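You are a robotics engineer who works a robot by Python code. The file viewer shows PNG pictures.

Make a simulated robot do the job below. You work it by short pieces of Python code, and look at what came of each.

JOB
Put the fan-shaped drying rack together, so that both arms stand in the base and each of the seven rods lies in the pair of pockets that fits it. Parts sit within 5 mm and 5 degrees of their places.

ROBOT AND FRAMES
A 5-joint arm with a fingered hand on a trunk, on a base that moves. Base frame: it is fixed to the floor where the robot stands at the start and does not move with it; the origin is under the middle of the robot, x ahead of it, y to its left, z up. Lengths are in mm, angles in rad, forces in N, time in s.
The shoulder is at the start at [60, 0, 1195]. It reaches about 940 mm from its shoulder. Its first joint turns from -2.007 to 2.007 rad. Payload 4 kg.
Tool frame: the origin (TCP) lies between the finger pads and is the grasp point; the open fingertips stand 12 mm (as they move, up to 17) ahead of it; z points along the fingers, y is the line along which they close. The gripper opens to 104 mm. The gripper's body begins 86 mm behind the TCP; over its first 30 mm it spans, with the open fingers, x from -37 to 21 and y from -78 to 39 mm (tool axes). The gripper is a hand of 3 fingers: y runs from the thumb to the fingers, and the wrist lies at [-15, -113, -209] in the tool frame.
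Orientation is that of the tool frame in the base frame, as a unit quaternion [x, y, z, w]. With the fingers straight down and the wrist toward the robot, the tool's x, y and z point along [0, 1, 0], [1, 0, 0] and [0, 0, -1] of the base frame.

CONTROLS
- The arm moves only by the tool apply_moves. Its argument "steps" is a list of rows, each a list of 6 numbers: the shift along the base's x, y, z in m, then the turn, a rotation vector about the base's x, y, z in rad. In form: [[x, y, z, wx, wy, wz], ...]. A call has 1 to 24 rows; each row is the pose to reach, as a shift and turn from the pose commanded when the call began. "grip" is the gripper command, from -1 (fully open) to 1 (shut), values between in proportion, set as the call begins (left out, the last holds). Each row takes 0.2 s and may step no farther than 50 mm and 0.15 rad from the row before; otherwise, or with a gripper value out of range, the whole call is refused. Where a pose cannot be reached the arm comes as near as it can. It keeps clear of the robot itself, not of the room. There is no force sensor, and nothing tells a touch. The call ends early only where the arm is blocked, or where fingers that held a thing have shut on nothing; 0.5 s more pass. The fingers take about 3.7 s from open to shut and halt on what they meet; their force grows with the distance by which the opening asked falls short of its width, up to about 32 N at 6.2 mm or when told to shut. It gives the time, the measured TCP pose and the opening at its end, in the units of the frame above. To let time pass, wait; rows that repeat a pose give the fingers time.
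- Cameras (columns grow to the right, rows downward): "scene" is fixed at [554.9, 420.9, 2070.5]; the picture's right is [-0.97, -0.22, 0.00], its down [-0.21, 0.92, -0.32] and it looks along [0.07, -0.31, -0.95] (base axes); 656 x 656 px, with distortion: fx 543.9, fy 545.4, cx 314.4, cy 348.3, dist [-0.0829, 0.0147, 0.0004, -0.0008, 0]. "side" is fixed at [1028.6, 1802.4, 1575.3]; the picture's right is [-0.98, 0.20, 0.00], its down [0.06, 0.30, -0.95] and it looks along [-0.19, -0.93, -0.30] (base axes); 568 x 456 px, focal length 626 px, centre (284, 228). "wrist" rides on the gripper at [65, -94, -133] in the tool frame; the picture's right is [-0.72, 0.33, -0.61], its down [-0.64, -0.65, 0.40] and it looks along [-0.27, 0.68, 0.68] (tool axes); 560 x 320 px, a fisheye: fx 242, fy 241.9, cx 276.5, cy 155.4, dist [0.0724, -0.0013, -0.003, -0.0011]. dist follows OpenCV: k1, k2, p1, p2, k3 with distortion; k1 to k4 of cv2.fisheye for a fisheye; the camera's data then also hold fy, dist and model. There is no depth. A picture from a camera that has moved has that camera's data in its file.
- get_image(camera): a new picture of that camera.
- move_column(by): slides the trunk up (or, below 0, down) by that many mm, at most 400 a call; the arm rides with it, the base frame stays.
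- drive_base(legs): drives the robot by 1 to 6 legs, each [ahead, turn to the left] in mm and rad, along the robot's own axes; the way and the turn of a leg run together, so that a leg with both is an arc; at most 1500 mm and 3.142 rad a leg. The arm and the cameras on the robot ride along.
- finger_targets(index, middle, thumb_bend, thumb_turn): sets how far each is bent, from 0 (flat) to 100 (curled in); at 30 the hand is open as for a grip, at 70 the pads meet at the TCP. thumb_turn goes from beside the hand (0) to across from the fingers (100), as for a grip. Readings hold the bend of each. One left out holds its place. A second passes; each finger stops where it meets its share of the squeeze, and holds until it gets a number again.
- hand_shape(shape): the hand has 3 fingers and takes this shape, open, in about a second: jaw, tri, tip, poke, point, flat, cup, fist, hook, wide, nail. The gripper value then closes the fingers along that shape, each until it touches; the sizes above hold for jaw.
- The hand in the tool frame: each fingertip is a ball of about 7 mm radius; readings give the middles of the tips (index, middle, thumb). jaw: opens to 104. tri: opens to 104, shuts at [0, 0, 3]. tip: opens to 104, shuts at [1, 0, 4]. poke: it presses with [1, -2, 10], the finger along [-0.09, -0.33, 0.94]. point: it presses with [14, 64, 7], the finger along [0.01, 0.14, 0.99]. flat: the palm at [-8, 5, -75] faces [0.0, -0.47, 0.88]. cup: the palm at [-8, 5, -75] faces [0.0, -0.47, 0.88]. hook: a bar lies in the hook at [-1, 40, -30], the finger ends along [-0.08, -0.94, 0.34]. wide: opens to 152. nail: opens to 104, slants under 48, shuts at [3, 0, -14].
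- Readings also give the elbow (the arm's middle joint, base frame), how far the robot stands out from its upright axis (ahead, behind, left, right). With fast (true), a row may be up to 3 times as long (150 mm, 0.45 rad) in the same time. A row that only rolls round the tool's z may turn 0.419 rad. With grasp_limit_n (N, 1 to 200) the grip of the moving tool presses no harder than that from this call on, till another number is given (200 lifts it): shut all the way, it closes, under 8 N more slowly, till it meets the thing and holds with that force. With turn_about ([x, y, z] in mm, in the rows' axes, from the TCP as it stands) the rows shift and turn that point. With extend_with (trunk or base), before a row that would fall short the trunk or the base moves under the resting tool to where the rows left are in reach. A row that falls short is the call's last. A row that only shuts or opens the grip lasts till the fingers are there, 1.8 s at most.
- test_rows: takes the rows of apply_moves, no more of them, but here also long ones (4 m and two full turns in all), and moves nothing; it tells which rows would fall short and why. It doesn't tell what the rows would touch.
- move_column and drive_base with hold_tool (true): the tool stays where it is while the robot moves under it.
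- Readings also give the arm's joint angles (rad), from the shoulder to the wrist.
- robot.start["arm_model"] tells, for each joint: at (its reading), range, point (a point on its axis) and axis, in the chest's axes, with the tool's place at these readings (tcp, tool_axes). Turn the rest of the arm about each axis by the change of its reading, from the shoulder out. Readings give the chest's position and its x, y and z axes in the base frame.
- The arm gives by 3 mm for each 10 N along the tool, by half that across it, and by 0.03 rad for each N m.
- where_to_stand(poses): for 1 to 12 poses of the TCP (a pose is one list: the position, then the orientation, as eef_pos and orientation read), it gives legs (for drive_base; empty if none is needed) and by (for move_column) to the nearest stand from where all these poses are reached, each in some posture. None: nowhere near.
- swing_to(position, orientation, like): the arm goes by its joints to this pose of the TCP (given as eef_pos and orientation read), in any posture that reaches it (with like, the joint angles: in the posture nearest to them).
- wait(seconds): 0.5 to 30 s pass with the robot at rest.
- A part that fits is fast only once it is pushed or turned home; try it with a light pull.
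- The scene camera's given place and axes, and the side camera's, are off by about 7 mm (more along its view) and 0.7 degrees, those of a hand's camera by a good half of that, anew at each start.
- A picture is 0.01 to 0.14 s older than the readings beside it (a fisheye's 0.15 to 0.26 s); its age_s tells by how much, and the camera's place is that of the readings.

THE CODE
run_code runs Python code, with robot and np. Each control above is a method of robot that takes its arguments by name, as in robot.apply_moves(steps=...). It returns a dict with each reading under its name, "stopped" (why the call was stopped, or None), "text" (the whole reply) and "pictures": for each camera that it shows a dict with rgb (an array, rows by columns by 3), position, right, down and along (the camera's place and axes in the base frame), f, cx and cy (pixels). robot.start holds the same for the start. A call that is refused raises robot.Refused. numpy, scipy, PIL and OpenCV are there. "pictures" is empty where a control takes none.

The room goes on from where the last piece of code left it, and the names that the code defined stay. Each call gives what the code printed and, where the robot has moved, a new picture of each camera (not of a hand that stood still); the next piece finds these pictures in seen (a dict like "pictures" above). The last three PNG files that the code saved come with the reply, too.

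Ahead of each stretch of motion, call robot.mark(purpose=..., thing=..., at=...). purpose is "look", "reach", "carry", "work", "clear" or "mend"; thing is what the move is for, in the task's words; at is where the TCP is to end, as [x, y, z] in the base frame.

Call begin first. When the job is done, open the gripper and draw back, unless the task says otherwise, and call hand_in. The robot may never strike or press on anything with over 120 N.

Request:
begin()

```text
The code runs in /workdir/runs/start0.
time: 0.0
eef_pos: [467.8, 298.3, 1202.4]
orientation: [0.468, 0.884, 0.0, 0.0]
width: 103.5
shape: jaw
bend: [30.0, 30.0, 30.0, 97.0]
fingertips: [[5.2, 58.4, 2.0], [-11.2, 58.7, 3.3], [-0.7, -59.0, 1.4]]
joint angles: [-0.602, 0.051, 0.0, 1.967, 0.0, 0.478, 0.002]
elbow: [108.0, 31.3, 1532.5]
trunk travel left (down, up): [-708.0, 282.0]
robot x, y, heading: [-1.8, -1.6, 0.002]
stands out: [541.0, 286.0, 347.0, 326.0]
chest position: [0.5, -0.3, 1194.9]
chest axes: [[1.0, 0.0, 0.0], [0.0, 1.0, -0.0001], [0.0, 0.0001, 1.0]]
at 0 s; pictures: scene, wrist, side
```

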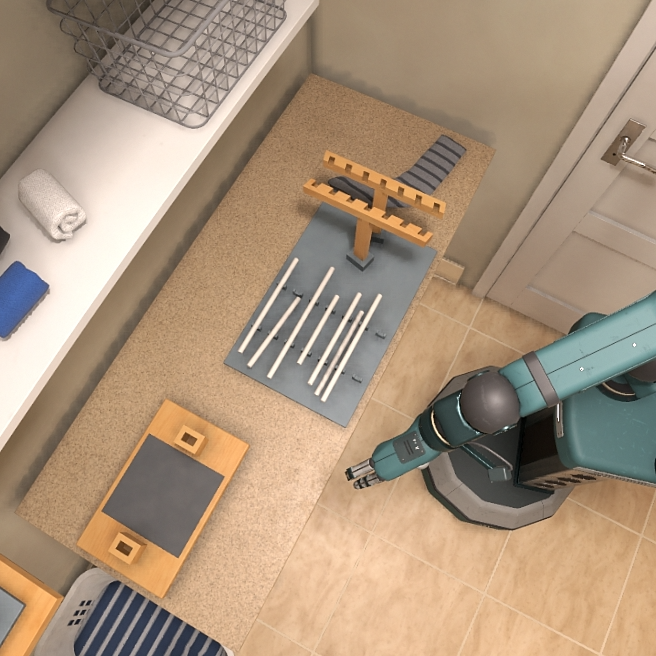

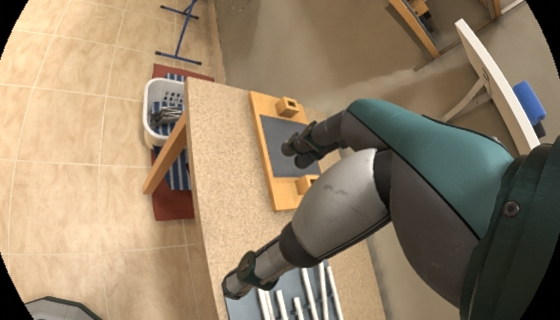

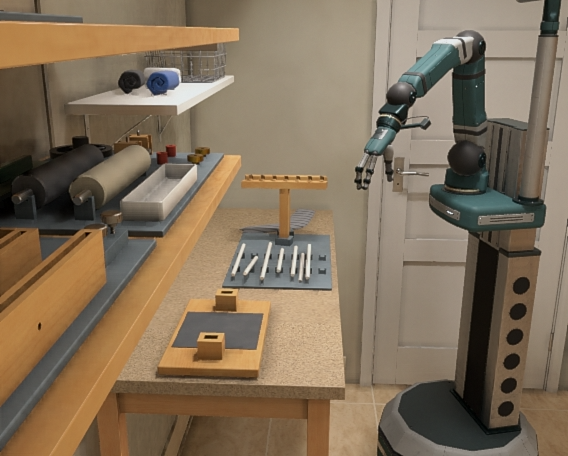

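```python
import numpy as np, cv2, json
from PIL import Image
s=robot.start
for k,v in s.items():
    if k!='pictures': print(k, v)
for c,p in s['pictures'].items():
    print(c,{k:(v if k!='rgb' else v.shape) for k,v in p.items()})
def crop(p,x0,y0,x1,y1,sc,name):
    im=p['rgb'] if isinstance(p,dict) else p
    a=cv2.resize(np.ascontiguousarray(im[y0:y1,x0:x1]),None,fx=sc,fy=sc,interpolation=cv2.INTER_CUBIC)
    Image.fromarray(a).save(name)
P0=s['pictures']
crop(P0['scene'],280,120,480,290,5,'a.png')
crop(P0['scene'],210,240,410,440,5,'b.png')
crop(P0['side'],200,160,360,300,6,'c.png')
```

```text
stopped None
text time: 0.0
eef_pos: [467.8, 298.3, 1202.4]
orientation: [0.468, 0.884, 0.0, 0.0]
width: 103.5
shape: jaw
bend: [30.0, 30.0, 30.0, 97.0]
fingertips: [[5.2, 58.4, 2.0], [-11.2, 58.7, 3.3], [-0.7, -59.0, 1.4]]
joint angles: [-0.602, 0.051, 0.0, 1.967, 0.0, 0.478, 0.002]
elbow: [108.0, 31.3, 1532.5]
trunk travel left (down, up): [-708.0, 282.0]
robot x, y, heading: [-1.8, -1.6, 0.002]
stands out: [541.0, 286.0, 347.0, 326.0]
chest position: [0.5, -0.3, 1194.9]
chest axes: [[1.0, 0.0, 0.0], [0.0, 1.0, -0.0001], [0.0, 0.0001, 1.0]]
time 0.0
eef_pos [467.8, 298.3, 1202.4]
orientation [0.468, 0.884, 0.0, 0.0]
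width 103.5
shape jaw
bend [30.0, 30.0, 30.0, 97.0]
fingertips [[5.2, 58.4, 2.0], [-11.2, 58.7, 3.3], [-0.7, -59.0, 1.4]]
joint angles [-0.602, 0.051, 0.0, 1.967, 0.0, 0.478, 0.002]
elbow [108.0, 31.3, 1532.5]
trunk travel left (down, up) [-708.0, 282.0]
robot x, y, heading [-1.8, -1.6, 0.002]
stands out [541.0, 286.0, 347.0, 326.0]
chest position [0.5, -0.3, 1194.9]
chest axes [[1.0, 0.0, 0.0], [0.0, 1.0, -0.0001], [0.0, 0.0001, 1.0]]
arm_model {'at': [-0.60161, 0.05131, 0.0, 1.96734, 0.0, 0.47735, 0.00122], 'range': [[-1.95477, 1.95477], [-0.31416, 2.70526], [0.0, 0.0], [0.03491, 2.56563], [0.0, 0.0], [-2.00713, 2.00713], [-3.00197, 3.00197]], 'point': [[60.0, -0.2, -99.9], [60.0, -0.2, 0.1], [64.3, 2.8, 101.7], [105.1, 30.8, 337.1], [202.8, 97.8, 321.7], [382.0, 220.8, 217.3], [416.7, 244.7, 161.4]], 'axis': [[0.0, 0.0001, -1.0], [-0.566, 0.8244, 0.0001], [0.0, 0.0, 0.0], [-0.566, 0.8244, 0.0001], [0.0, 0.0, 0.0], [-0.566, 0.8244, 0.0001], [0.4961, 0.3407, -0.7986]], 'slides': [False, False, False, False, False, False, False], 'tcp': [467.0, 297.6, 8.1], 'tool_axes': [[-0.5651, 0.825, 0.0009], [0.825, 0.5651, 0.0], [-0.0005, 0.0008, -1.0]]}
scene {'position': array([ 554.9,  420.9, 2070.5]), 'right': array([-0.9745, -0.2243,  0.    ]), 'down': array([-0.2127,  0.9242, -0.3171]), 'along': array([ 0.0711, -0.309 , -0.9484]), 'f': 543.9, 'cx': 314.4, 'cy': 348.3, 'fy': 545.4, 'dist': array([-0.0829,  0.0147,  0.0004, -0.0008,  0.    ]), 'model': 'radial', 'age_s': 0.019, 'rgb': (656, 656, 3)}
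wrist {'position': array([ 352. ,  298.1, 1336. ]), 'right': array([ 0.6763, -0.41  ,  0.6119]), 'down': array([-0.1775, -0.897 , -0.4049]), 'along': array([ 0.7149,  0.1652, -0.6794]), 'f': 242.0, 'cx': 276.5, 'cy': 155.4, 'fy': 241.9, 'dist': array([ 0.0724, -0.0013, -0.003 , -0.0011]), 'model': 'fisheye', 'age_s': 0.233, 'rgb': (320, 560, 3)}
side {'position': array([1028.6, 1802.4, 1575.3]), 'right': array([-0.9789,  0.2042,  0.    ]), 'down': array([ 0.062 ,  0.2971, -0.9528]), 'along': array([-0.1946, -0.9328, -0.3035]), 'f': 626.4, 'cx': 284.0, 'cy': 228.0, 'age_s': 0.045, 'rgb': (456, 568, 3)}
at 0 s; pictures: a.png, b.png, c.png
```

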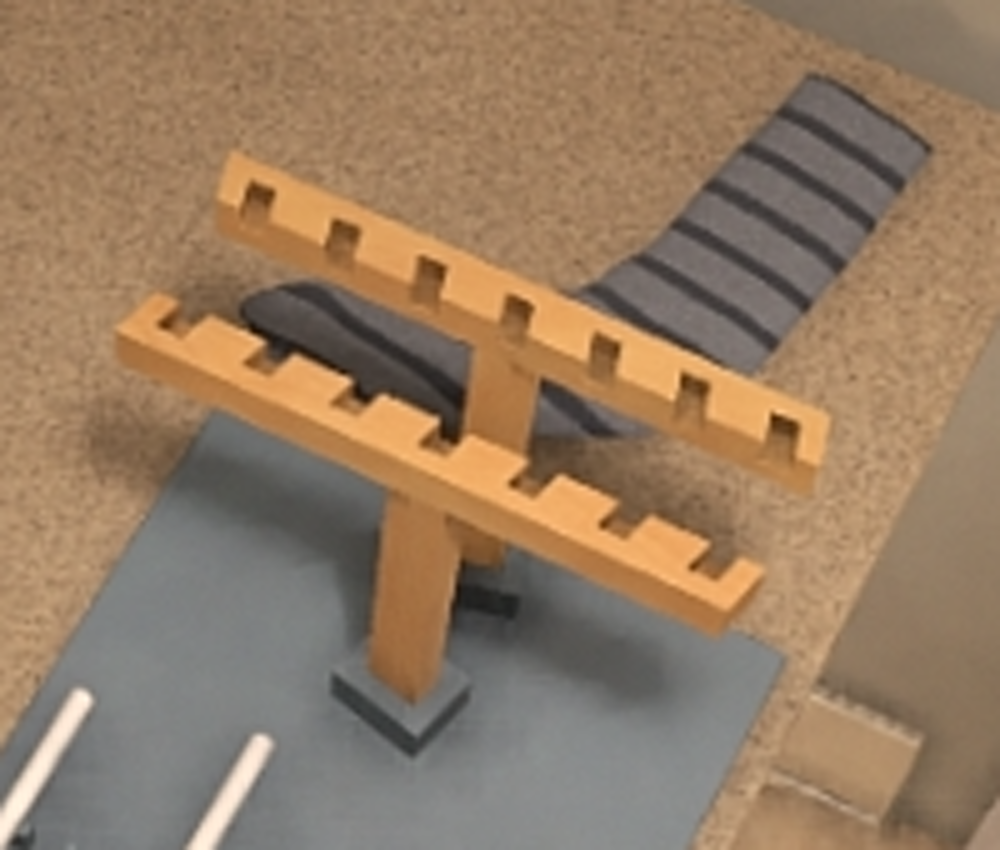

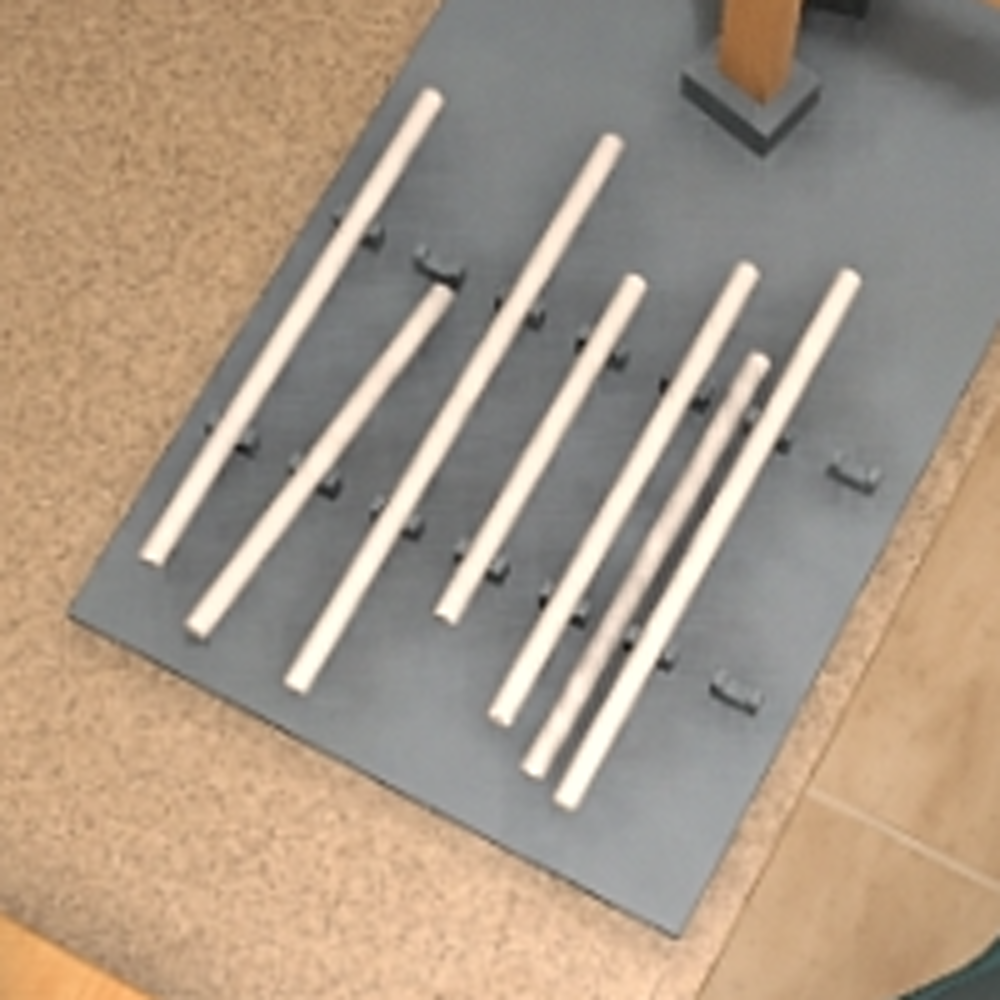

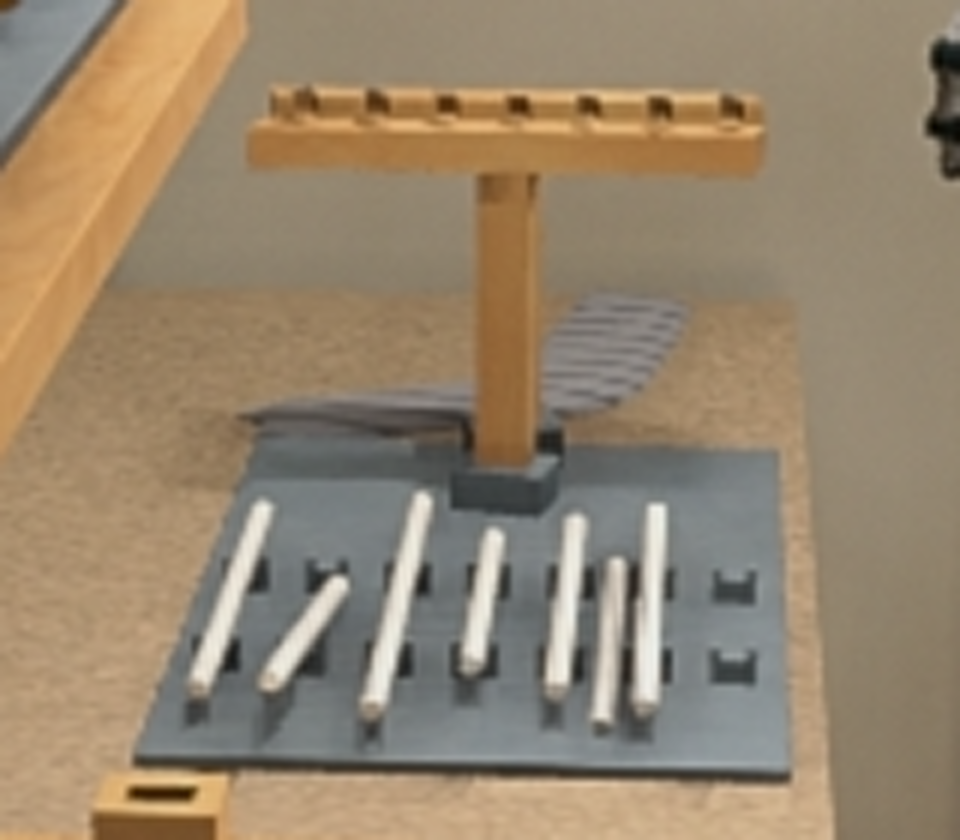

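```python
crop(P0['scene'],60,390,270,610,5,'a.png')
crop(P0['side'],130,270,300,400,6,'b.png')
crop(P0['wrist'],130,40,450,320,3.5,'c.png')
```

```text
at 0 s; pictures: a.png, b.png, c.png
```

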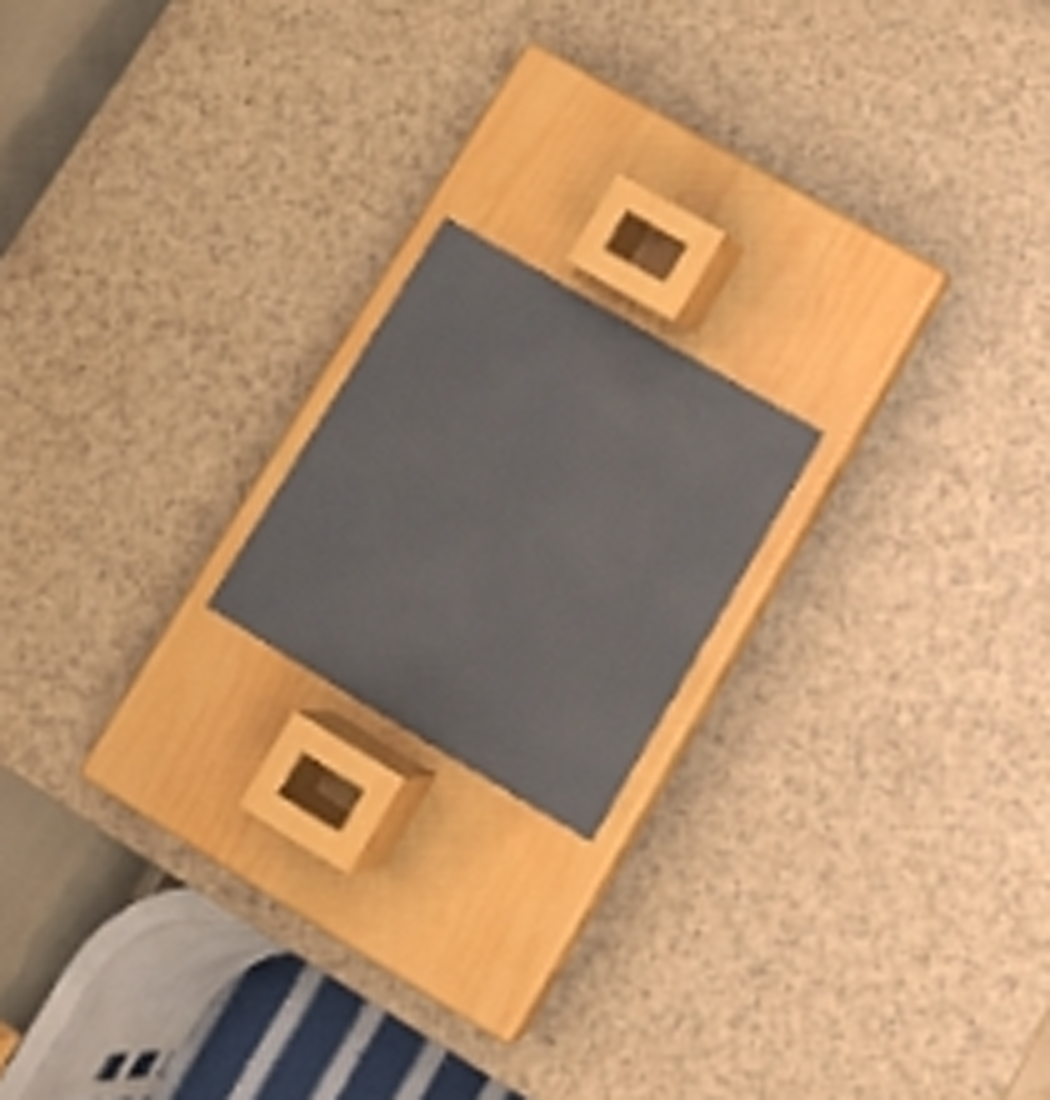

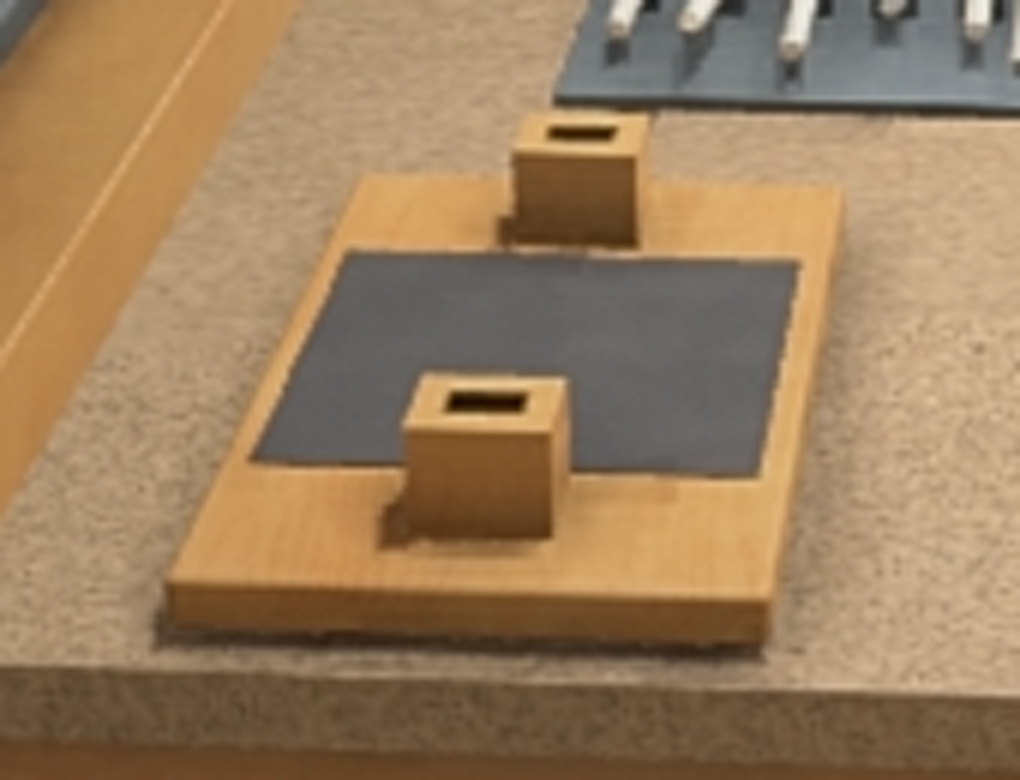

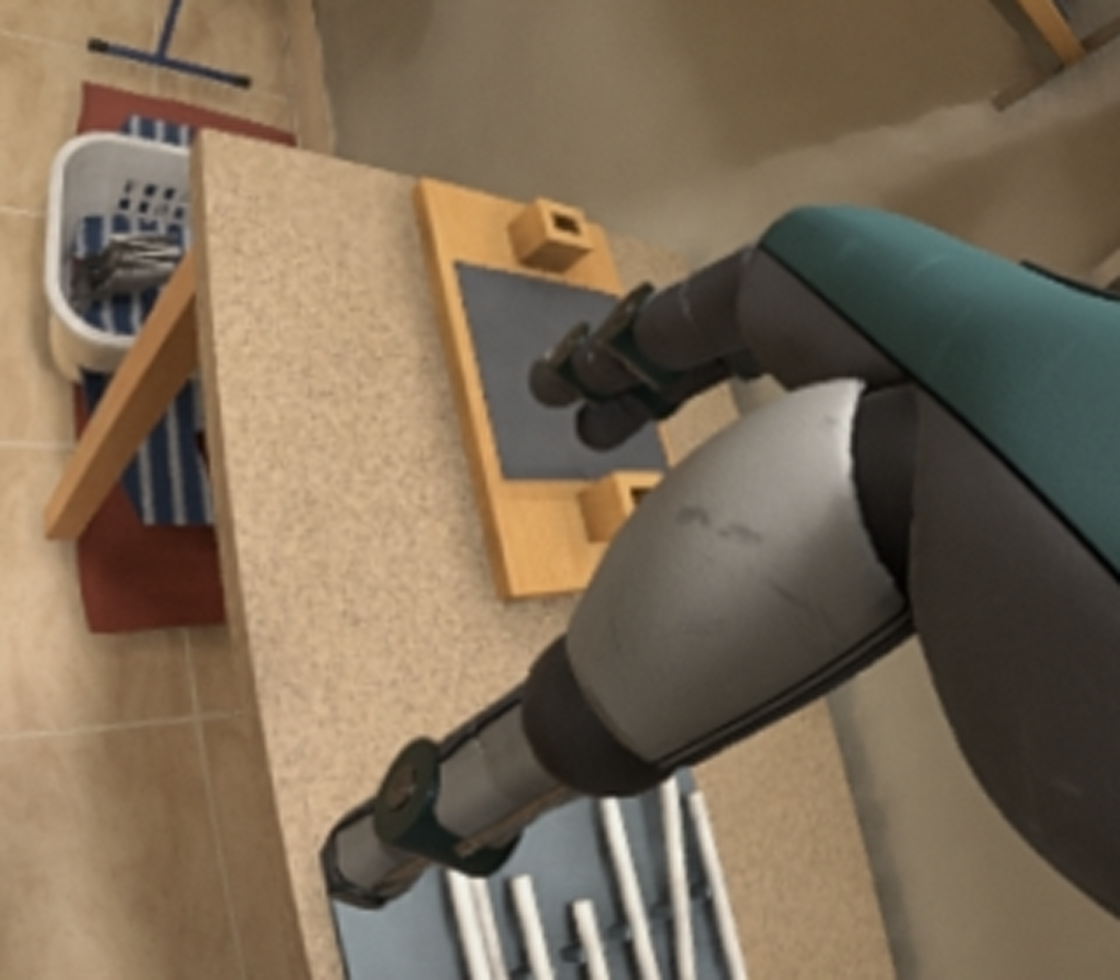

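```python
from scipy.spatial.transform import Rotation as Rot
from scipy.optimize import least_squares
np.set_printoptions(precision=3,suppress=True,linewidth=160)
def camR(p):
    M=np.array([p['right'],p['down'],p['along']],float)
    U,_,Vt=np.linalg.svd(M); return U@Vt
def Kof(p): return np.array([[p['f'],0,p['cx']],[0,p.get('fy',p['f']),p['cy']],[0,0,1.]])
def projc(p,Xc):
    Xc=np.atleast_2d(Xc); f=p['f'];fy=p.get('fy',f)
    m=p.get('model')
    if m=='fisheye':
        r=np.hypot(Xc[:,0],Xc[:,1]); th=np.arctan2(r,Xc[:,2]);k=p['dist']
        td=th*(1+k[0]*th**2+k[1]*th**4+k[2]*th**6+k[3]*th**8)
        x=td*Xc[:,0]/np.maximum(r,1e-9);y=td*Xc[:,1]/np.maximum(r,1e-9)
    else:
        x=Xc[:,0]/Xc[:,2];y=Xc[:,1]/Xc[:,2]
        if m=='radial':
            k1,k2,p1,p2,k3=p['dist'];r2=x*x+y*y;d=1+k1*r2+k2*r2**2+k3*r2**3
            x,y=x*d+2*p1*x*y+p2*(r2+2*x*x), y*d+p1*(r2+2*y*y)+2*p2*x*y
    return np.stack([f*x+p['cx'],fy*y+p['cy']],1)
def proj(p,X):
    X=np.atleast_2d(np.array(X,float))
    return projc(p,(X-p['position'])@camR(p).T)
def ray(p,uv):
    uv=np.array(uv,float).reshape(-1,1,2);m=p.get('model')
    if m=='fisheye':
        x=(uv[:,0,0]-p['cx'])/p['f'];y=(uv[:,0,1]-p['cy'])/p['fy'];td=np.hypot(x,y);th=td.copy();k=p['dist']
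        for i in range(30): th=td/(1+k[0]*th**2+k[1]*th**4+k[2]*th**6+k[3]*th**8)
        d=np.stack([np.sin(th)*x/td,np.sin(th)*y/td,np.cos(th)],1)
    else:
        q=cv2.undistortPoints(uv,Kof(p),np.array(p.get('dist',np.zeros(5)),float))[:,0]
        d=np.c_[q,np.ones(len(q))];d/=np.linalg.norm(d,axis=1)[:,None]
    return d@camR(p)
def onz(p,uv,z):
    d=ray(p,uv);o=np.array(p['position']);return o+d*((z-o[2])/d[:,2])[:,None]
def tri(obs):
    A=np.zeros((3,3));b=np.zeros(3);L=[]
    for p,uv in obs:
        d=ray(p,uv)[0];M=np.eye(3)-np.outer(d,d);A+=M;b+=M@p['position'];L.append((M,p['position']))
    X=np.linalg.solve(A,b);return X,[round(float(np.linalg.norm(M@(X-o))),1) for M,o in L]
def C(x0,y0,sc): return lambda x,y:np.array([x0+(x+.5)/sc-.5,y0+(y+.5)/sc-.5])
sb=C(60,390,5);db=C(130,270,6);wb=C(130,40,3.5);sa=C(280,120,5);sr=C(210,240,5);da=C(200,160,6)
pts={
'b_farL':(sb(530,43),db(362,174),None),
'b_farR':(sb(944,274),db(840,186),wb(511,596)),
'b_nearL':(sb(83,771),db(166,581),None),
'b_nearR':(sb(510,1040),db(771,599),wb(421,179)),
'm_farL':(sb(448,218),db(346,252),None),
'm_farR':(sb(823,433),db(801,262),wb(504,478)),
'm_nearL':(sb(207,605),db(249,461),None),
'm_nearR':(sb(592,841),db(758,477),wb(456,262)),
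's1_farL':(sb(619,175),db(524,112),None),
's1_farR':(sb(725,233),db(647,114),None),
's1_nearL':(sb(567,260),db(512,152),None),
's1_nearR':(sb(673,321),db(638,155),wb(612,474)),
's2_farL':(sb(299,709),db(421,374),wb(592,245)),
's2_farR':(sb(408,778),db(567,378),wb(549,236)),
's2_nearL':(sb(240,803),db(403,427),None),
's2_nearR':(sb(350,873),db(553,432),wb(540,199)),
'mat_nearL':(sr(69,614),da(135,757),None),
'mat_nearR':(sr(678,937),da(790,772),None),
'mat_farR':(sa(785,655),da(779,451),None),
'A_topL':(sa(116,329),da(248,131),None),
'A_topR':(sa(726,611),da(759,139),None),
'B_topL':(sa(232,151),da(272,86),None),
'B_topR':(sa(830,414),da(764,94),None),
}
for k,(a,b,c) in pts.items():
    X,e=tri([(P0['scene'],a),(P0['side'],b)])
    t=''
    if c is not None: t=tri([(P0['scene'],a),(P0['side'],b),(P0['wrist'],c)])
    print(k,X.round(1),e,t)
```

```text
b_farL [953.3 220.7 873.7] [6.7, 6.7] 
b_farR [743.1 278.  874.5] [7.2, 7.2] (array([744.546, 277.641, 877.385]), [9.2, 5.7, 4.7])
b_nearL [1045.8  567.7  873.6] [6.7, 6.7] 
b_nearR [834.5 624.3 874.6] [5.3, 5.3] (array([836.52 , 624.178, 878.755]), [8.1, 4.0, 6.0])
m_farL [965.1 305.4 875.1] [7.2, 7.2] 
m_farR [775.4 356.8 876.9] [6.5, 6.5] (array([777.666, 357.545, 882.257]), [9.6, 5.3, 6.9])
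m_nearL [1013.8  489.5  877.5] [6.1, 6.1] 
m_nearR [824.3 540.8 877.6] [6.5, 6.5] (array([826.909, 539.726, 882.249]), [10.1, 4.7, 8.0])
s1_farL [883.4 274.8 920.7] [7.4, 7.4] 
s1_farR [831.2 288.3 921.2] [6.9, 6.9] 
s1_nearL [893.6 315.  920.1] [6.4, 6.4] 
s1_nearR [841.5 329.3 920.5] [6.0, 6.0] (array([842.948, 328.724, 924.642]), [8.5, 4.9, 6.1])
s2_farL [947.6 516.5 920.9] [7.1, 7.1] (array([948.625, 518.638, 927.54 ]), [10.1, 6.3, 6.7])
s2_farR [894.7 531.2 921.5] [6.5, 6.5] (array([896.461, 531.671, 927.367]), [9.7, 5.5, 7.3])
s2_nearL [958.4 557.5 921.4] [6.0, 6.0] 
s2_nearR [905.5 572.  921.5] [5.6, 5.6] (array([907.732, 570.837, 927.049]), [9.3, 4.8, 8.7])
mat_nearL [852.9 104.4 854.8] [7.0, 7.0] 
mat_nearR [544.  188.8 856.5] [7.7, 7.7] 
mat_farR [ 410.8 -301.7  852.3] [8.2, 8.2] 
A_topL [ 742.3 -259.1 1078.2] [6.0, 6.0] 
A_topR [ 463.9 -181.4 1079.4] [5.9, 5.9] 
B_topL [ 713.5 -360.5 1080.5] [6.0, 6.0] 
B_topR [ 433.8 -285.  1080.8] [4.4, 4.4]
at 0 s; pictures: none, as the robot has not moved
```

```python
import time
TH=np.radians(-15.0)
RT=np.array([[np.cos(TH),np.sin(TH),0],[-np.sin(TH),np.cos(TH),0],[0,0,1]])
def toT(X): return np.array(X,float)@RT.T
def toB(U): return np.array(U,float)@RT
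def rect(p,z,u0,u1,v0,v1,res,name=None,grid=50):
    # image: right = -v, up = +u
    us=np.arange(u1,u0,-res);vs=np.arange(v1,v0,-res)
    V,U=np.meshgrid(vs,us);X=toB(np.stack([U.ravel(),V.ravel(),np.full(U.size,z)],1))
    q=proj(p,X).astype(np.float32)
    im=cv2.remap(p['rgb'],q[:,0].reshape(U.shape),q[:,1].reshape(U.shape),cv2.INTER_CUBIC)
    if grid:
        for u in np.arange(np.ceil(u0/grid)*grid,u1,grid):
            y=int((u1-u)/res);cv2.putText(im,str(int(u)),(2,y+4),0,.4,(255,0,0),1)
            for v in np.arange(np.ceil(v0/grid)*grid,v1,grid):
                x=int((v1-v)/res);cv2.circle(im,(x,y),1,(255,0,0),-1)
        for v in np.arange(np.ceil(v0/grid)*grid,v1,grid):
            cv2.putText(im,str(int(v)),(int((v1-v)/res)-12,12),0,.4,(255,0,0),1)
    if name: Image.fromarray(im).save(name)
    return im
rect(P0['scene'],0,-700,700,-900,1300,2,'a.png',100)
rect(P0['scene'],850,300,1100,-550,1000,1.4,'b.png',100)
crop(P0['side'],340,0,568,456,2.5,'c.png')
```

```text
at 0 s; pictures: a.png, b.png, c.png
```

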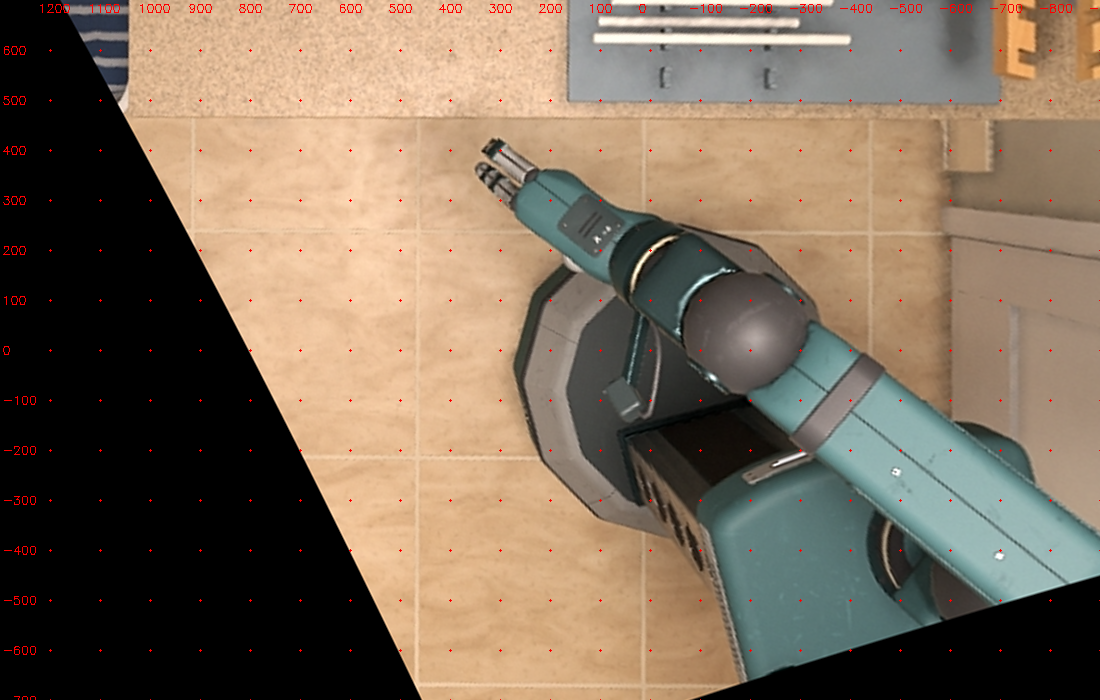

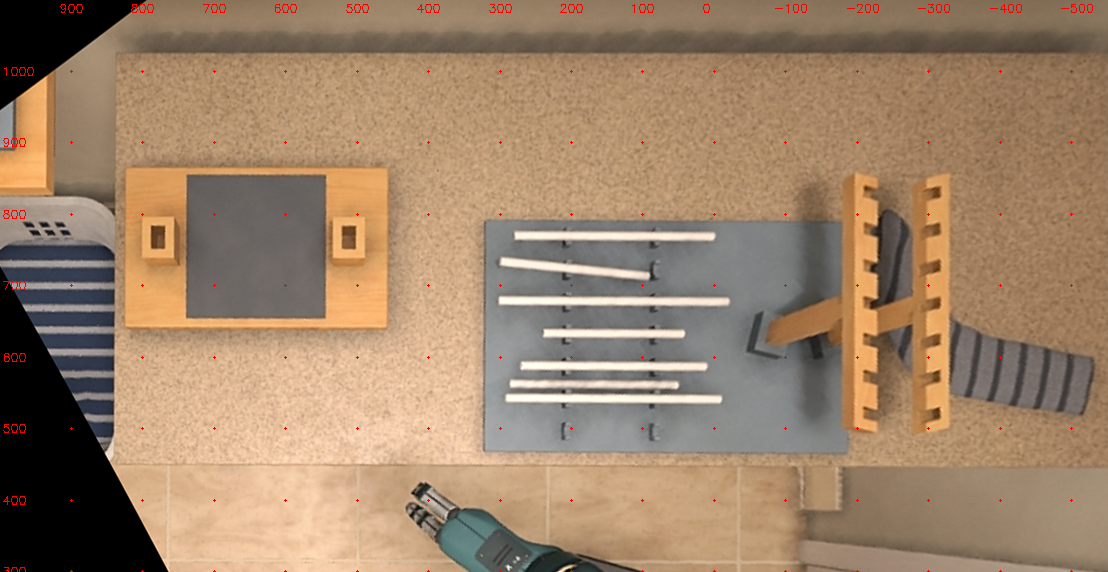

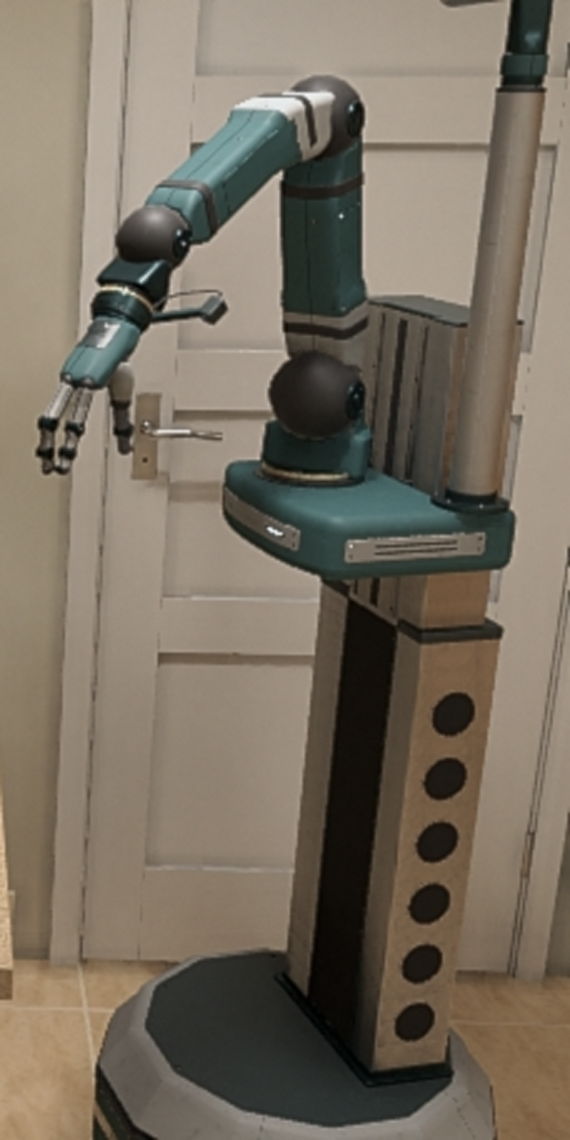

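```python
import copy
def Rz(a): return Rot.from_rotvec([0,0,a]).as_matrix()
PAR=dict(bu=754,bv=640,byaw=0,bW=110,bL=180,bz=880,tz=860,gW=98,gL=95,gdz=0.5,sv=125,sW=27.5,sL=21.5,sz=926,hW=15.5,hL=9.5,
 mu=636,mv=68,myaw=0,mW=160,mL=254,mz=863)
for c in('scene','side','wrist'):
    for i in range(6): PAR[c+str(i)]=0.
PRI={}
for c,(st,sr_) in dict(scene=(7,.012),side=(7,.012),wrist=(4,.007)).items():
    for i in range(6): PRI[c+str(i)]=(0,st*(1.5 if i==2 else .8) if i<3 else sr_*.8)
PRI['gdz']=(0.5,0.5)
def cam(p,name,P=None):
    P=P or PAR
    d=np.array([P[name+str(i)] for i in range(6)])
    R=camR(p)@RT.T; o=toT(p['position'])
    q={k:p[k] for k in('f','fy','cx','cy','dist','model','rgb') if k in p}
    R2=Rot.from_rotvec(d[3:]).as_matrix()@R
    q.update(position=o+d[:3]@R,right=R2[0],down=R2[1],along=R2[2]);return q
def model(P):
    M={}
    def rc(n,o,R,cu,cv,W,L,z):
        for k,(a,b) in dict(farL=(1,-1),farR=(-1,-1),nearL=(1,1),nearR=(-1,1)).items():
            M[n+'_'+k]=o+R@np.array([cu+a*W,cv+b*L,z])
    o=np.array([P['bu'],P['bv'],0]);R=Rz(P['byaw'])
    rc('b',o,R,0,0,P['bW'],P['bL'],P['bz']);rc('bb',o,R,0,0,P['bW'],P['bL'],P['tz'])
    rc('m',o,R,0,0,P['gW'],P['gL'],P['bz']+P['gdz'])
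    for n,sg in(('1',-1),('2',1)):
        rc('s'+n,o,R,0,sg*P['sv'],P['sW'],P['sL'],P['sz']);rc('sb'+n,o,R,0,sg*P['sv'],P['sW'],P['sL'],P['bz']);rc('h'+n,o,R,0,sg*P['sv'],P['hW'],P['hL'],P['sz'])
    rc('mat',np.array([P['mu'],P['mv'],0]),Rz(P['myaw']),0,0,P['mW'],P['mL'],P['mz'])
    return M
def pose(r):
    return toT(r['eef_pos']), RT@Rot.from_quat(r['orientation']).as_matrix()
def tips(r):
    p,R=pose(r);return p+np.array(r['fingertips'])@R.T
def overlay(c,x0,y0,x1,y1,sc,name,pts=(),segs=(),balls=(),gain=1.0):
    a=cv2.resize(np.ascontiguousarray(c['rgb'][y0:y1,x0:x1]),None,fx=sc,fy=sc,interpolation=cv2.INTER_CUBIC)
    if gain!=1: a=(255*(a/255.)**(1/gain)).astype(np.uint8)
    f=lambda X:(((proj(c,X)-[x0,y0])+.5)*sc-.5)
    for A,B in segs:
        q=f(np.linspace(A,B,12));cv2.polylines(a,[np.clip(q*16,-1e6,1e6).round().astype(np.int32)],False,(0,255,0),1,cv2.LINE_AA,4)
    for X in pts:
        q=f(X)[0];cv2.circle(a,tuple(int(t) for t in (q*16).round()),40,(255,0,0),-1,cv2.LINE_AA,4)
    for X,r in balls:
        d=X-c['position'];d/=np.linalg.norm(d);e1=np.cross(d,[0.1,0.2,1]);e1/=np.linalg.norm(e1);e2=np.cross(d,e1);t=np.linspace(0,6.3,30)
        q=f(X+r*(np.outer(np.cos(t),e1)+np.outer(np.sin(t),e2)));cv2.polylines(a,[(q*16).round().astype(np.int32)],False,(255,0,0),1,cv2.LINE_AA,4)
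    if name: Image.fromarray(a).save(name)
    return a
def solve(resf,free,loss='soft_l1',fs=1.0,verbose=True):
    x0=np.array([PAR[k] for k in free])
    def f(x):
        P=dict(PAR);P.update(zip(free,x))
        return np.concatenate([resf(P),[(P[k]-PRI[k][0])/PRI[k][1] for k in free if k in PRI]])
    r=least_squares(f,x0,loss=loss,f_scale=fs,x_scale='jac')
    PAR.update(zip(free,map(float,r.x)))
    sd=np.sqrt(np.diag(np.linalg.pinv(r.jac.T@r.jac)))
    if verbose: print('rms',np.sqrt(np.mean(r.fun**2)).round(2),len(r.fun),' '.join(f'{k}={v:.4g}({e:.2g})' if abs(v)<1 else f'{k}={v:.2f}({e:.2g})' for k,v,e in zip(free,r.x,sd)))
    return r
def r0(P):
    M=model(P);out=[];cs={n:cam(P0[n],n,P) for n in P0}
    for k,o in pts.items():
        if k in M:
            for n,uv in zip(('scene','side','wrist'),o):
                if uv is not None: out+=list((proj(cs[n],M[k])[0]-uv)/0.4)
    return np.array(out)
PRI['tz']=(860,50);PRI['hW']=(15.5,3);PRI['hL']=(9.5,3)
solve(r0,list(PAR))
B=[(t,7) for t in tips(s)]
overlay(cam(P0['scene'],'scene'),330,440,400,510,12,'a.png',balls=B,gain=1.4)
overlay(cam(P0['side'],'side'),340,140,410,210,12,'b.png',balls=B,gain=1.4)
overlay(cam(P0['wrist'],'wrist'),200,120,360,320,5,'c.png',balls=B,gain=1.4);
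```

```text
rms 0.83 114 bu=754.08(5.8) bv=640.87(4.3) byaw=0.0003193(0.0046) bW=108.76(0.81) bL=178.77(1.2) bz=882.33(5.7) tz=860.00(50) gW=97.45(0.74) gL=94.53(0.75) gdz=2.26(0.76) sv=125.12(0.86) sW=26.97(0.32) sL=20.84(0.31) sz=928.82(5.5) hW=15.50(3) hL=9.50(3) mu=635.34(7.2) mv=73.77(6.2) myaw=-0.003889(0.0048) mW=159.34(1.2) mL=251.01(2.1) mz=864.31(6.2) scene0=0.8208(4.9) scene1=-4.25(5.9) scene2=-1.67(6.5) scene3=0.0005396(0.0046) scene4=0.006784(0.0052) scene5=-0.0001203(0.0041) side0=-1.31(5.2) side1=-0.3931(4.7) side2=2.76(9.9) side3=-0.002914(0.0022) side4=-0.004566(0.0042) side5=0.001258(0.0032) wrist0=-1.19(3.3) wrist1=-1.02(3.3) wrist2=1.34(4.8) wrist3=-0.0003086(0.0052) wrist4=0.006812(0.0071) wrist5=0.002763(0.005)
at 0 s; pictures: a.png, b.png, c.png
```

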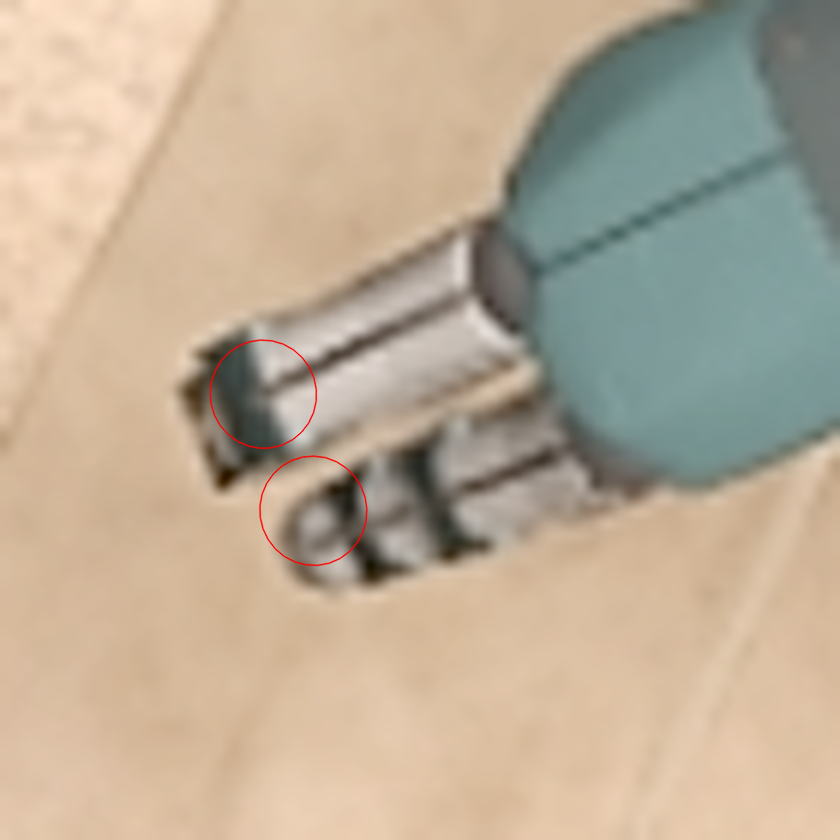

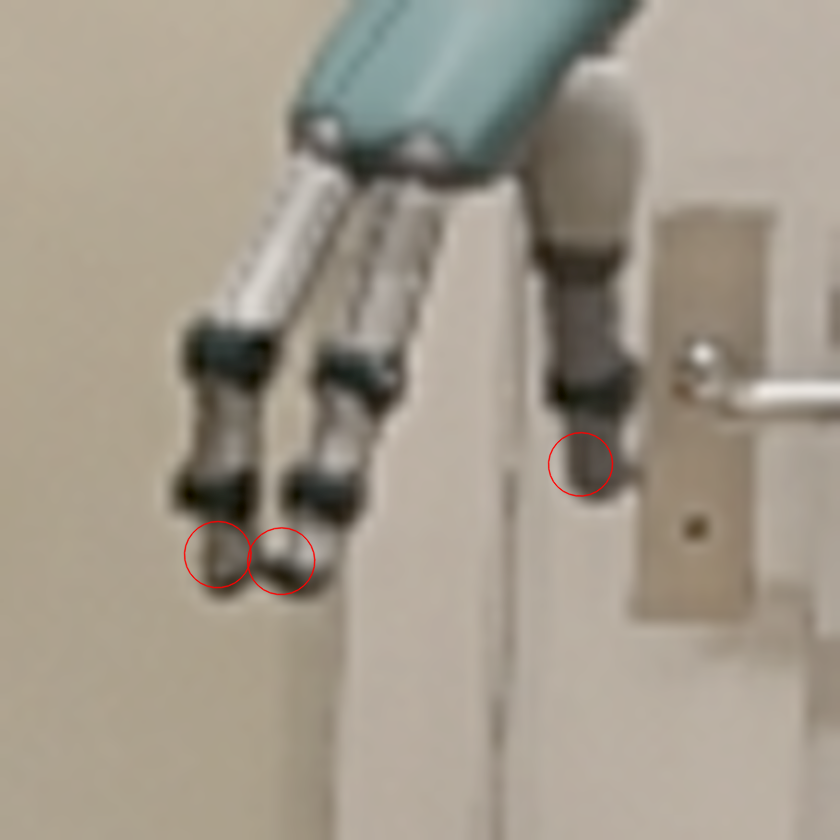

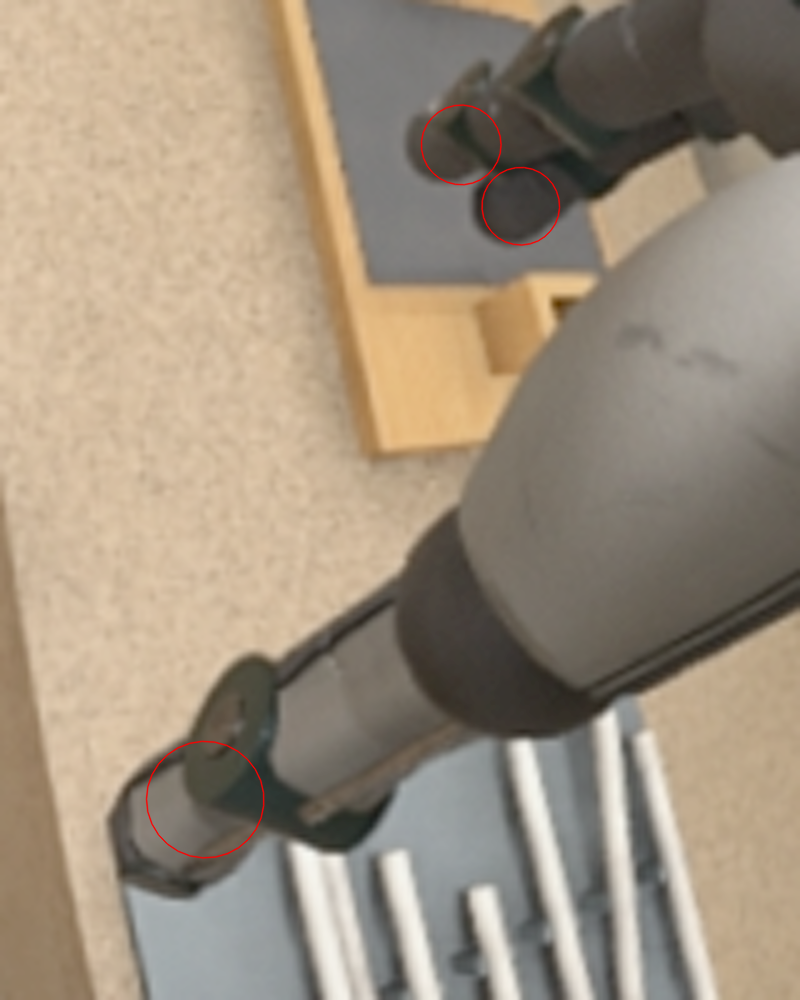

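```python
cs=cam(P0['scene'],'scene');cd=cam(P0['side'],'side')
for k in ['A_topL','A_topR','B_topL','B_topR']:
    print(k,tri([(cs,pts[k][0]),(cd,pts[k][1])]))
def rect(p,z,u0,u1,v0,v1,res,name=None,grid=50,gain=1):
    us=np.arange(u1,u0,-res);vs=np.arange(v1,v0,-res)
    V,U=np.meshgrid(vs,us);X=np.stack([U.ravel(),V.ravel(),np.full(U.size,z)],1)
    q=proj(p,X).astype(np.float32)
    im=cv2.remap(p['rgb'],q[:,0].reshape(U.shape),q[:,1].reshape(U.shape),cv2.INTER_CUBIC)
    if gain!=1: im=(255*(im/255.)**(1/gain)).astype(np.uint8)
    if grid:
        for u in np.arange(np.ceil(u0/grid)*grid,u1,grid):
            y=int(round((u1-u)/res));cv2.putText(im,str(int(u)),(2,y+4),0,.4,(255,0,0),1)
            for v in np.arange(np.ceil(v0/grid)*grid,v1,grid):
                x=int(round((v1-v)/res));cv2.circle(im,(x,y),1,(255,0,0),-1)
        for v in np.arange(np.ceil(v0/grid)*grid,v1,grid):
            cv2.putText(im,str(int(v)),(int((v1-v)/res)-12,12),0,.4,(255,0,0),1)
    if name: Image.fromarray(im).save(name)
    return im
rods_px=[((431,94),(151,556),(262,507),(198,689)),((444,290),(197,629),(340,582),(270,684)),((612,140),(297,685),(423,498),(372,711)),((636,280),(447,616),(493,535),(471,666)),((748,268),(502,717),(575,520),(555,691)),((761,358),(535,770),(616,564),(602,720)),((850,274),(567,802),(657,510),(645,709))]
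for a,b,c,d in rods_px:
    E0,e0=tri([(cs,sr(*a)),(cd,da(*c))]);E1,e1=tri([(cs,sr(*b)),(cd,da(*d))])
    print(E0.round(1),E1.round(1),e0,e1,np.linalg.norm(E1-E0).round(1))
rect(cs,1087,470,800,-200,-20,0.3,'a.png',20)
rect(cs,888,560,700,-190,-10,0.2,'b.png',20);
```

```text
A_topL (array([ 781.53 ,  -52.015, 1088.211]), [1.1, 1.1])
A_topR (array([ 494.67 ,  -49.742, 1088.244]), [1.5, 1.5])
B_topL (array([ 779.638, -155.639, 1091.103]), [1.2, 1.2])
B_topR (array([ 492.259, -155.869, 1090.345]), [3.3, 3.3])
[768.4  19.6 889. ] [769.6 286.4 885.5] [0.7, 0.7] [0.7, 0.7] 266.8
[716.5 102.8 875.7] [730.6 309.2 897.9] [0.5, 0.5] [0.1, 0.1] 208.0
[679.1   0.7 889.6] [680.8 308.  884.4] [0.5, 0.5] [0.1, 0.1] 307.3
[635.7  60.6 889.3] [636.2 247.6 885.4] [0.0, 0.0] [0.1, 0.1] 187.0
[591.7  29.6 888.2] [592.2 277.5 884.7] [0.0, 0.0] [0.7, 0.7] 247.9
[567.6  62.5 874.5] [568.6 290.1 875. ] [0.4, 0.4] [0.6, 0.6] 227.6
[546.9   9.6 888.2] [547.8 298.4 884.7] [0.5, 0.5] [0.4, 0.4] 288.8
at 0 s; pictures: a.png, b.png
```

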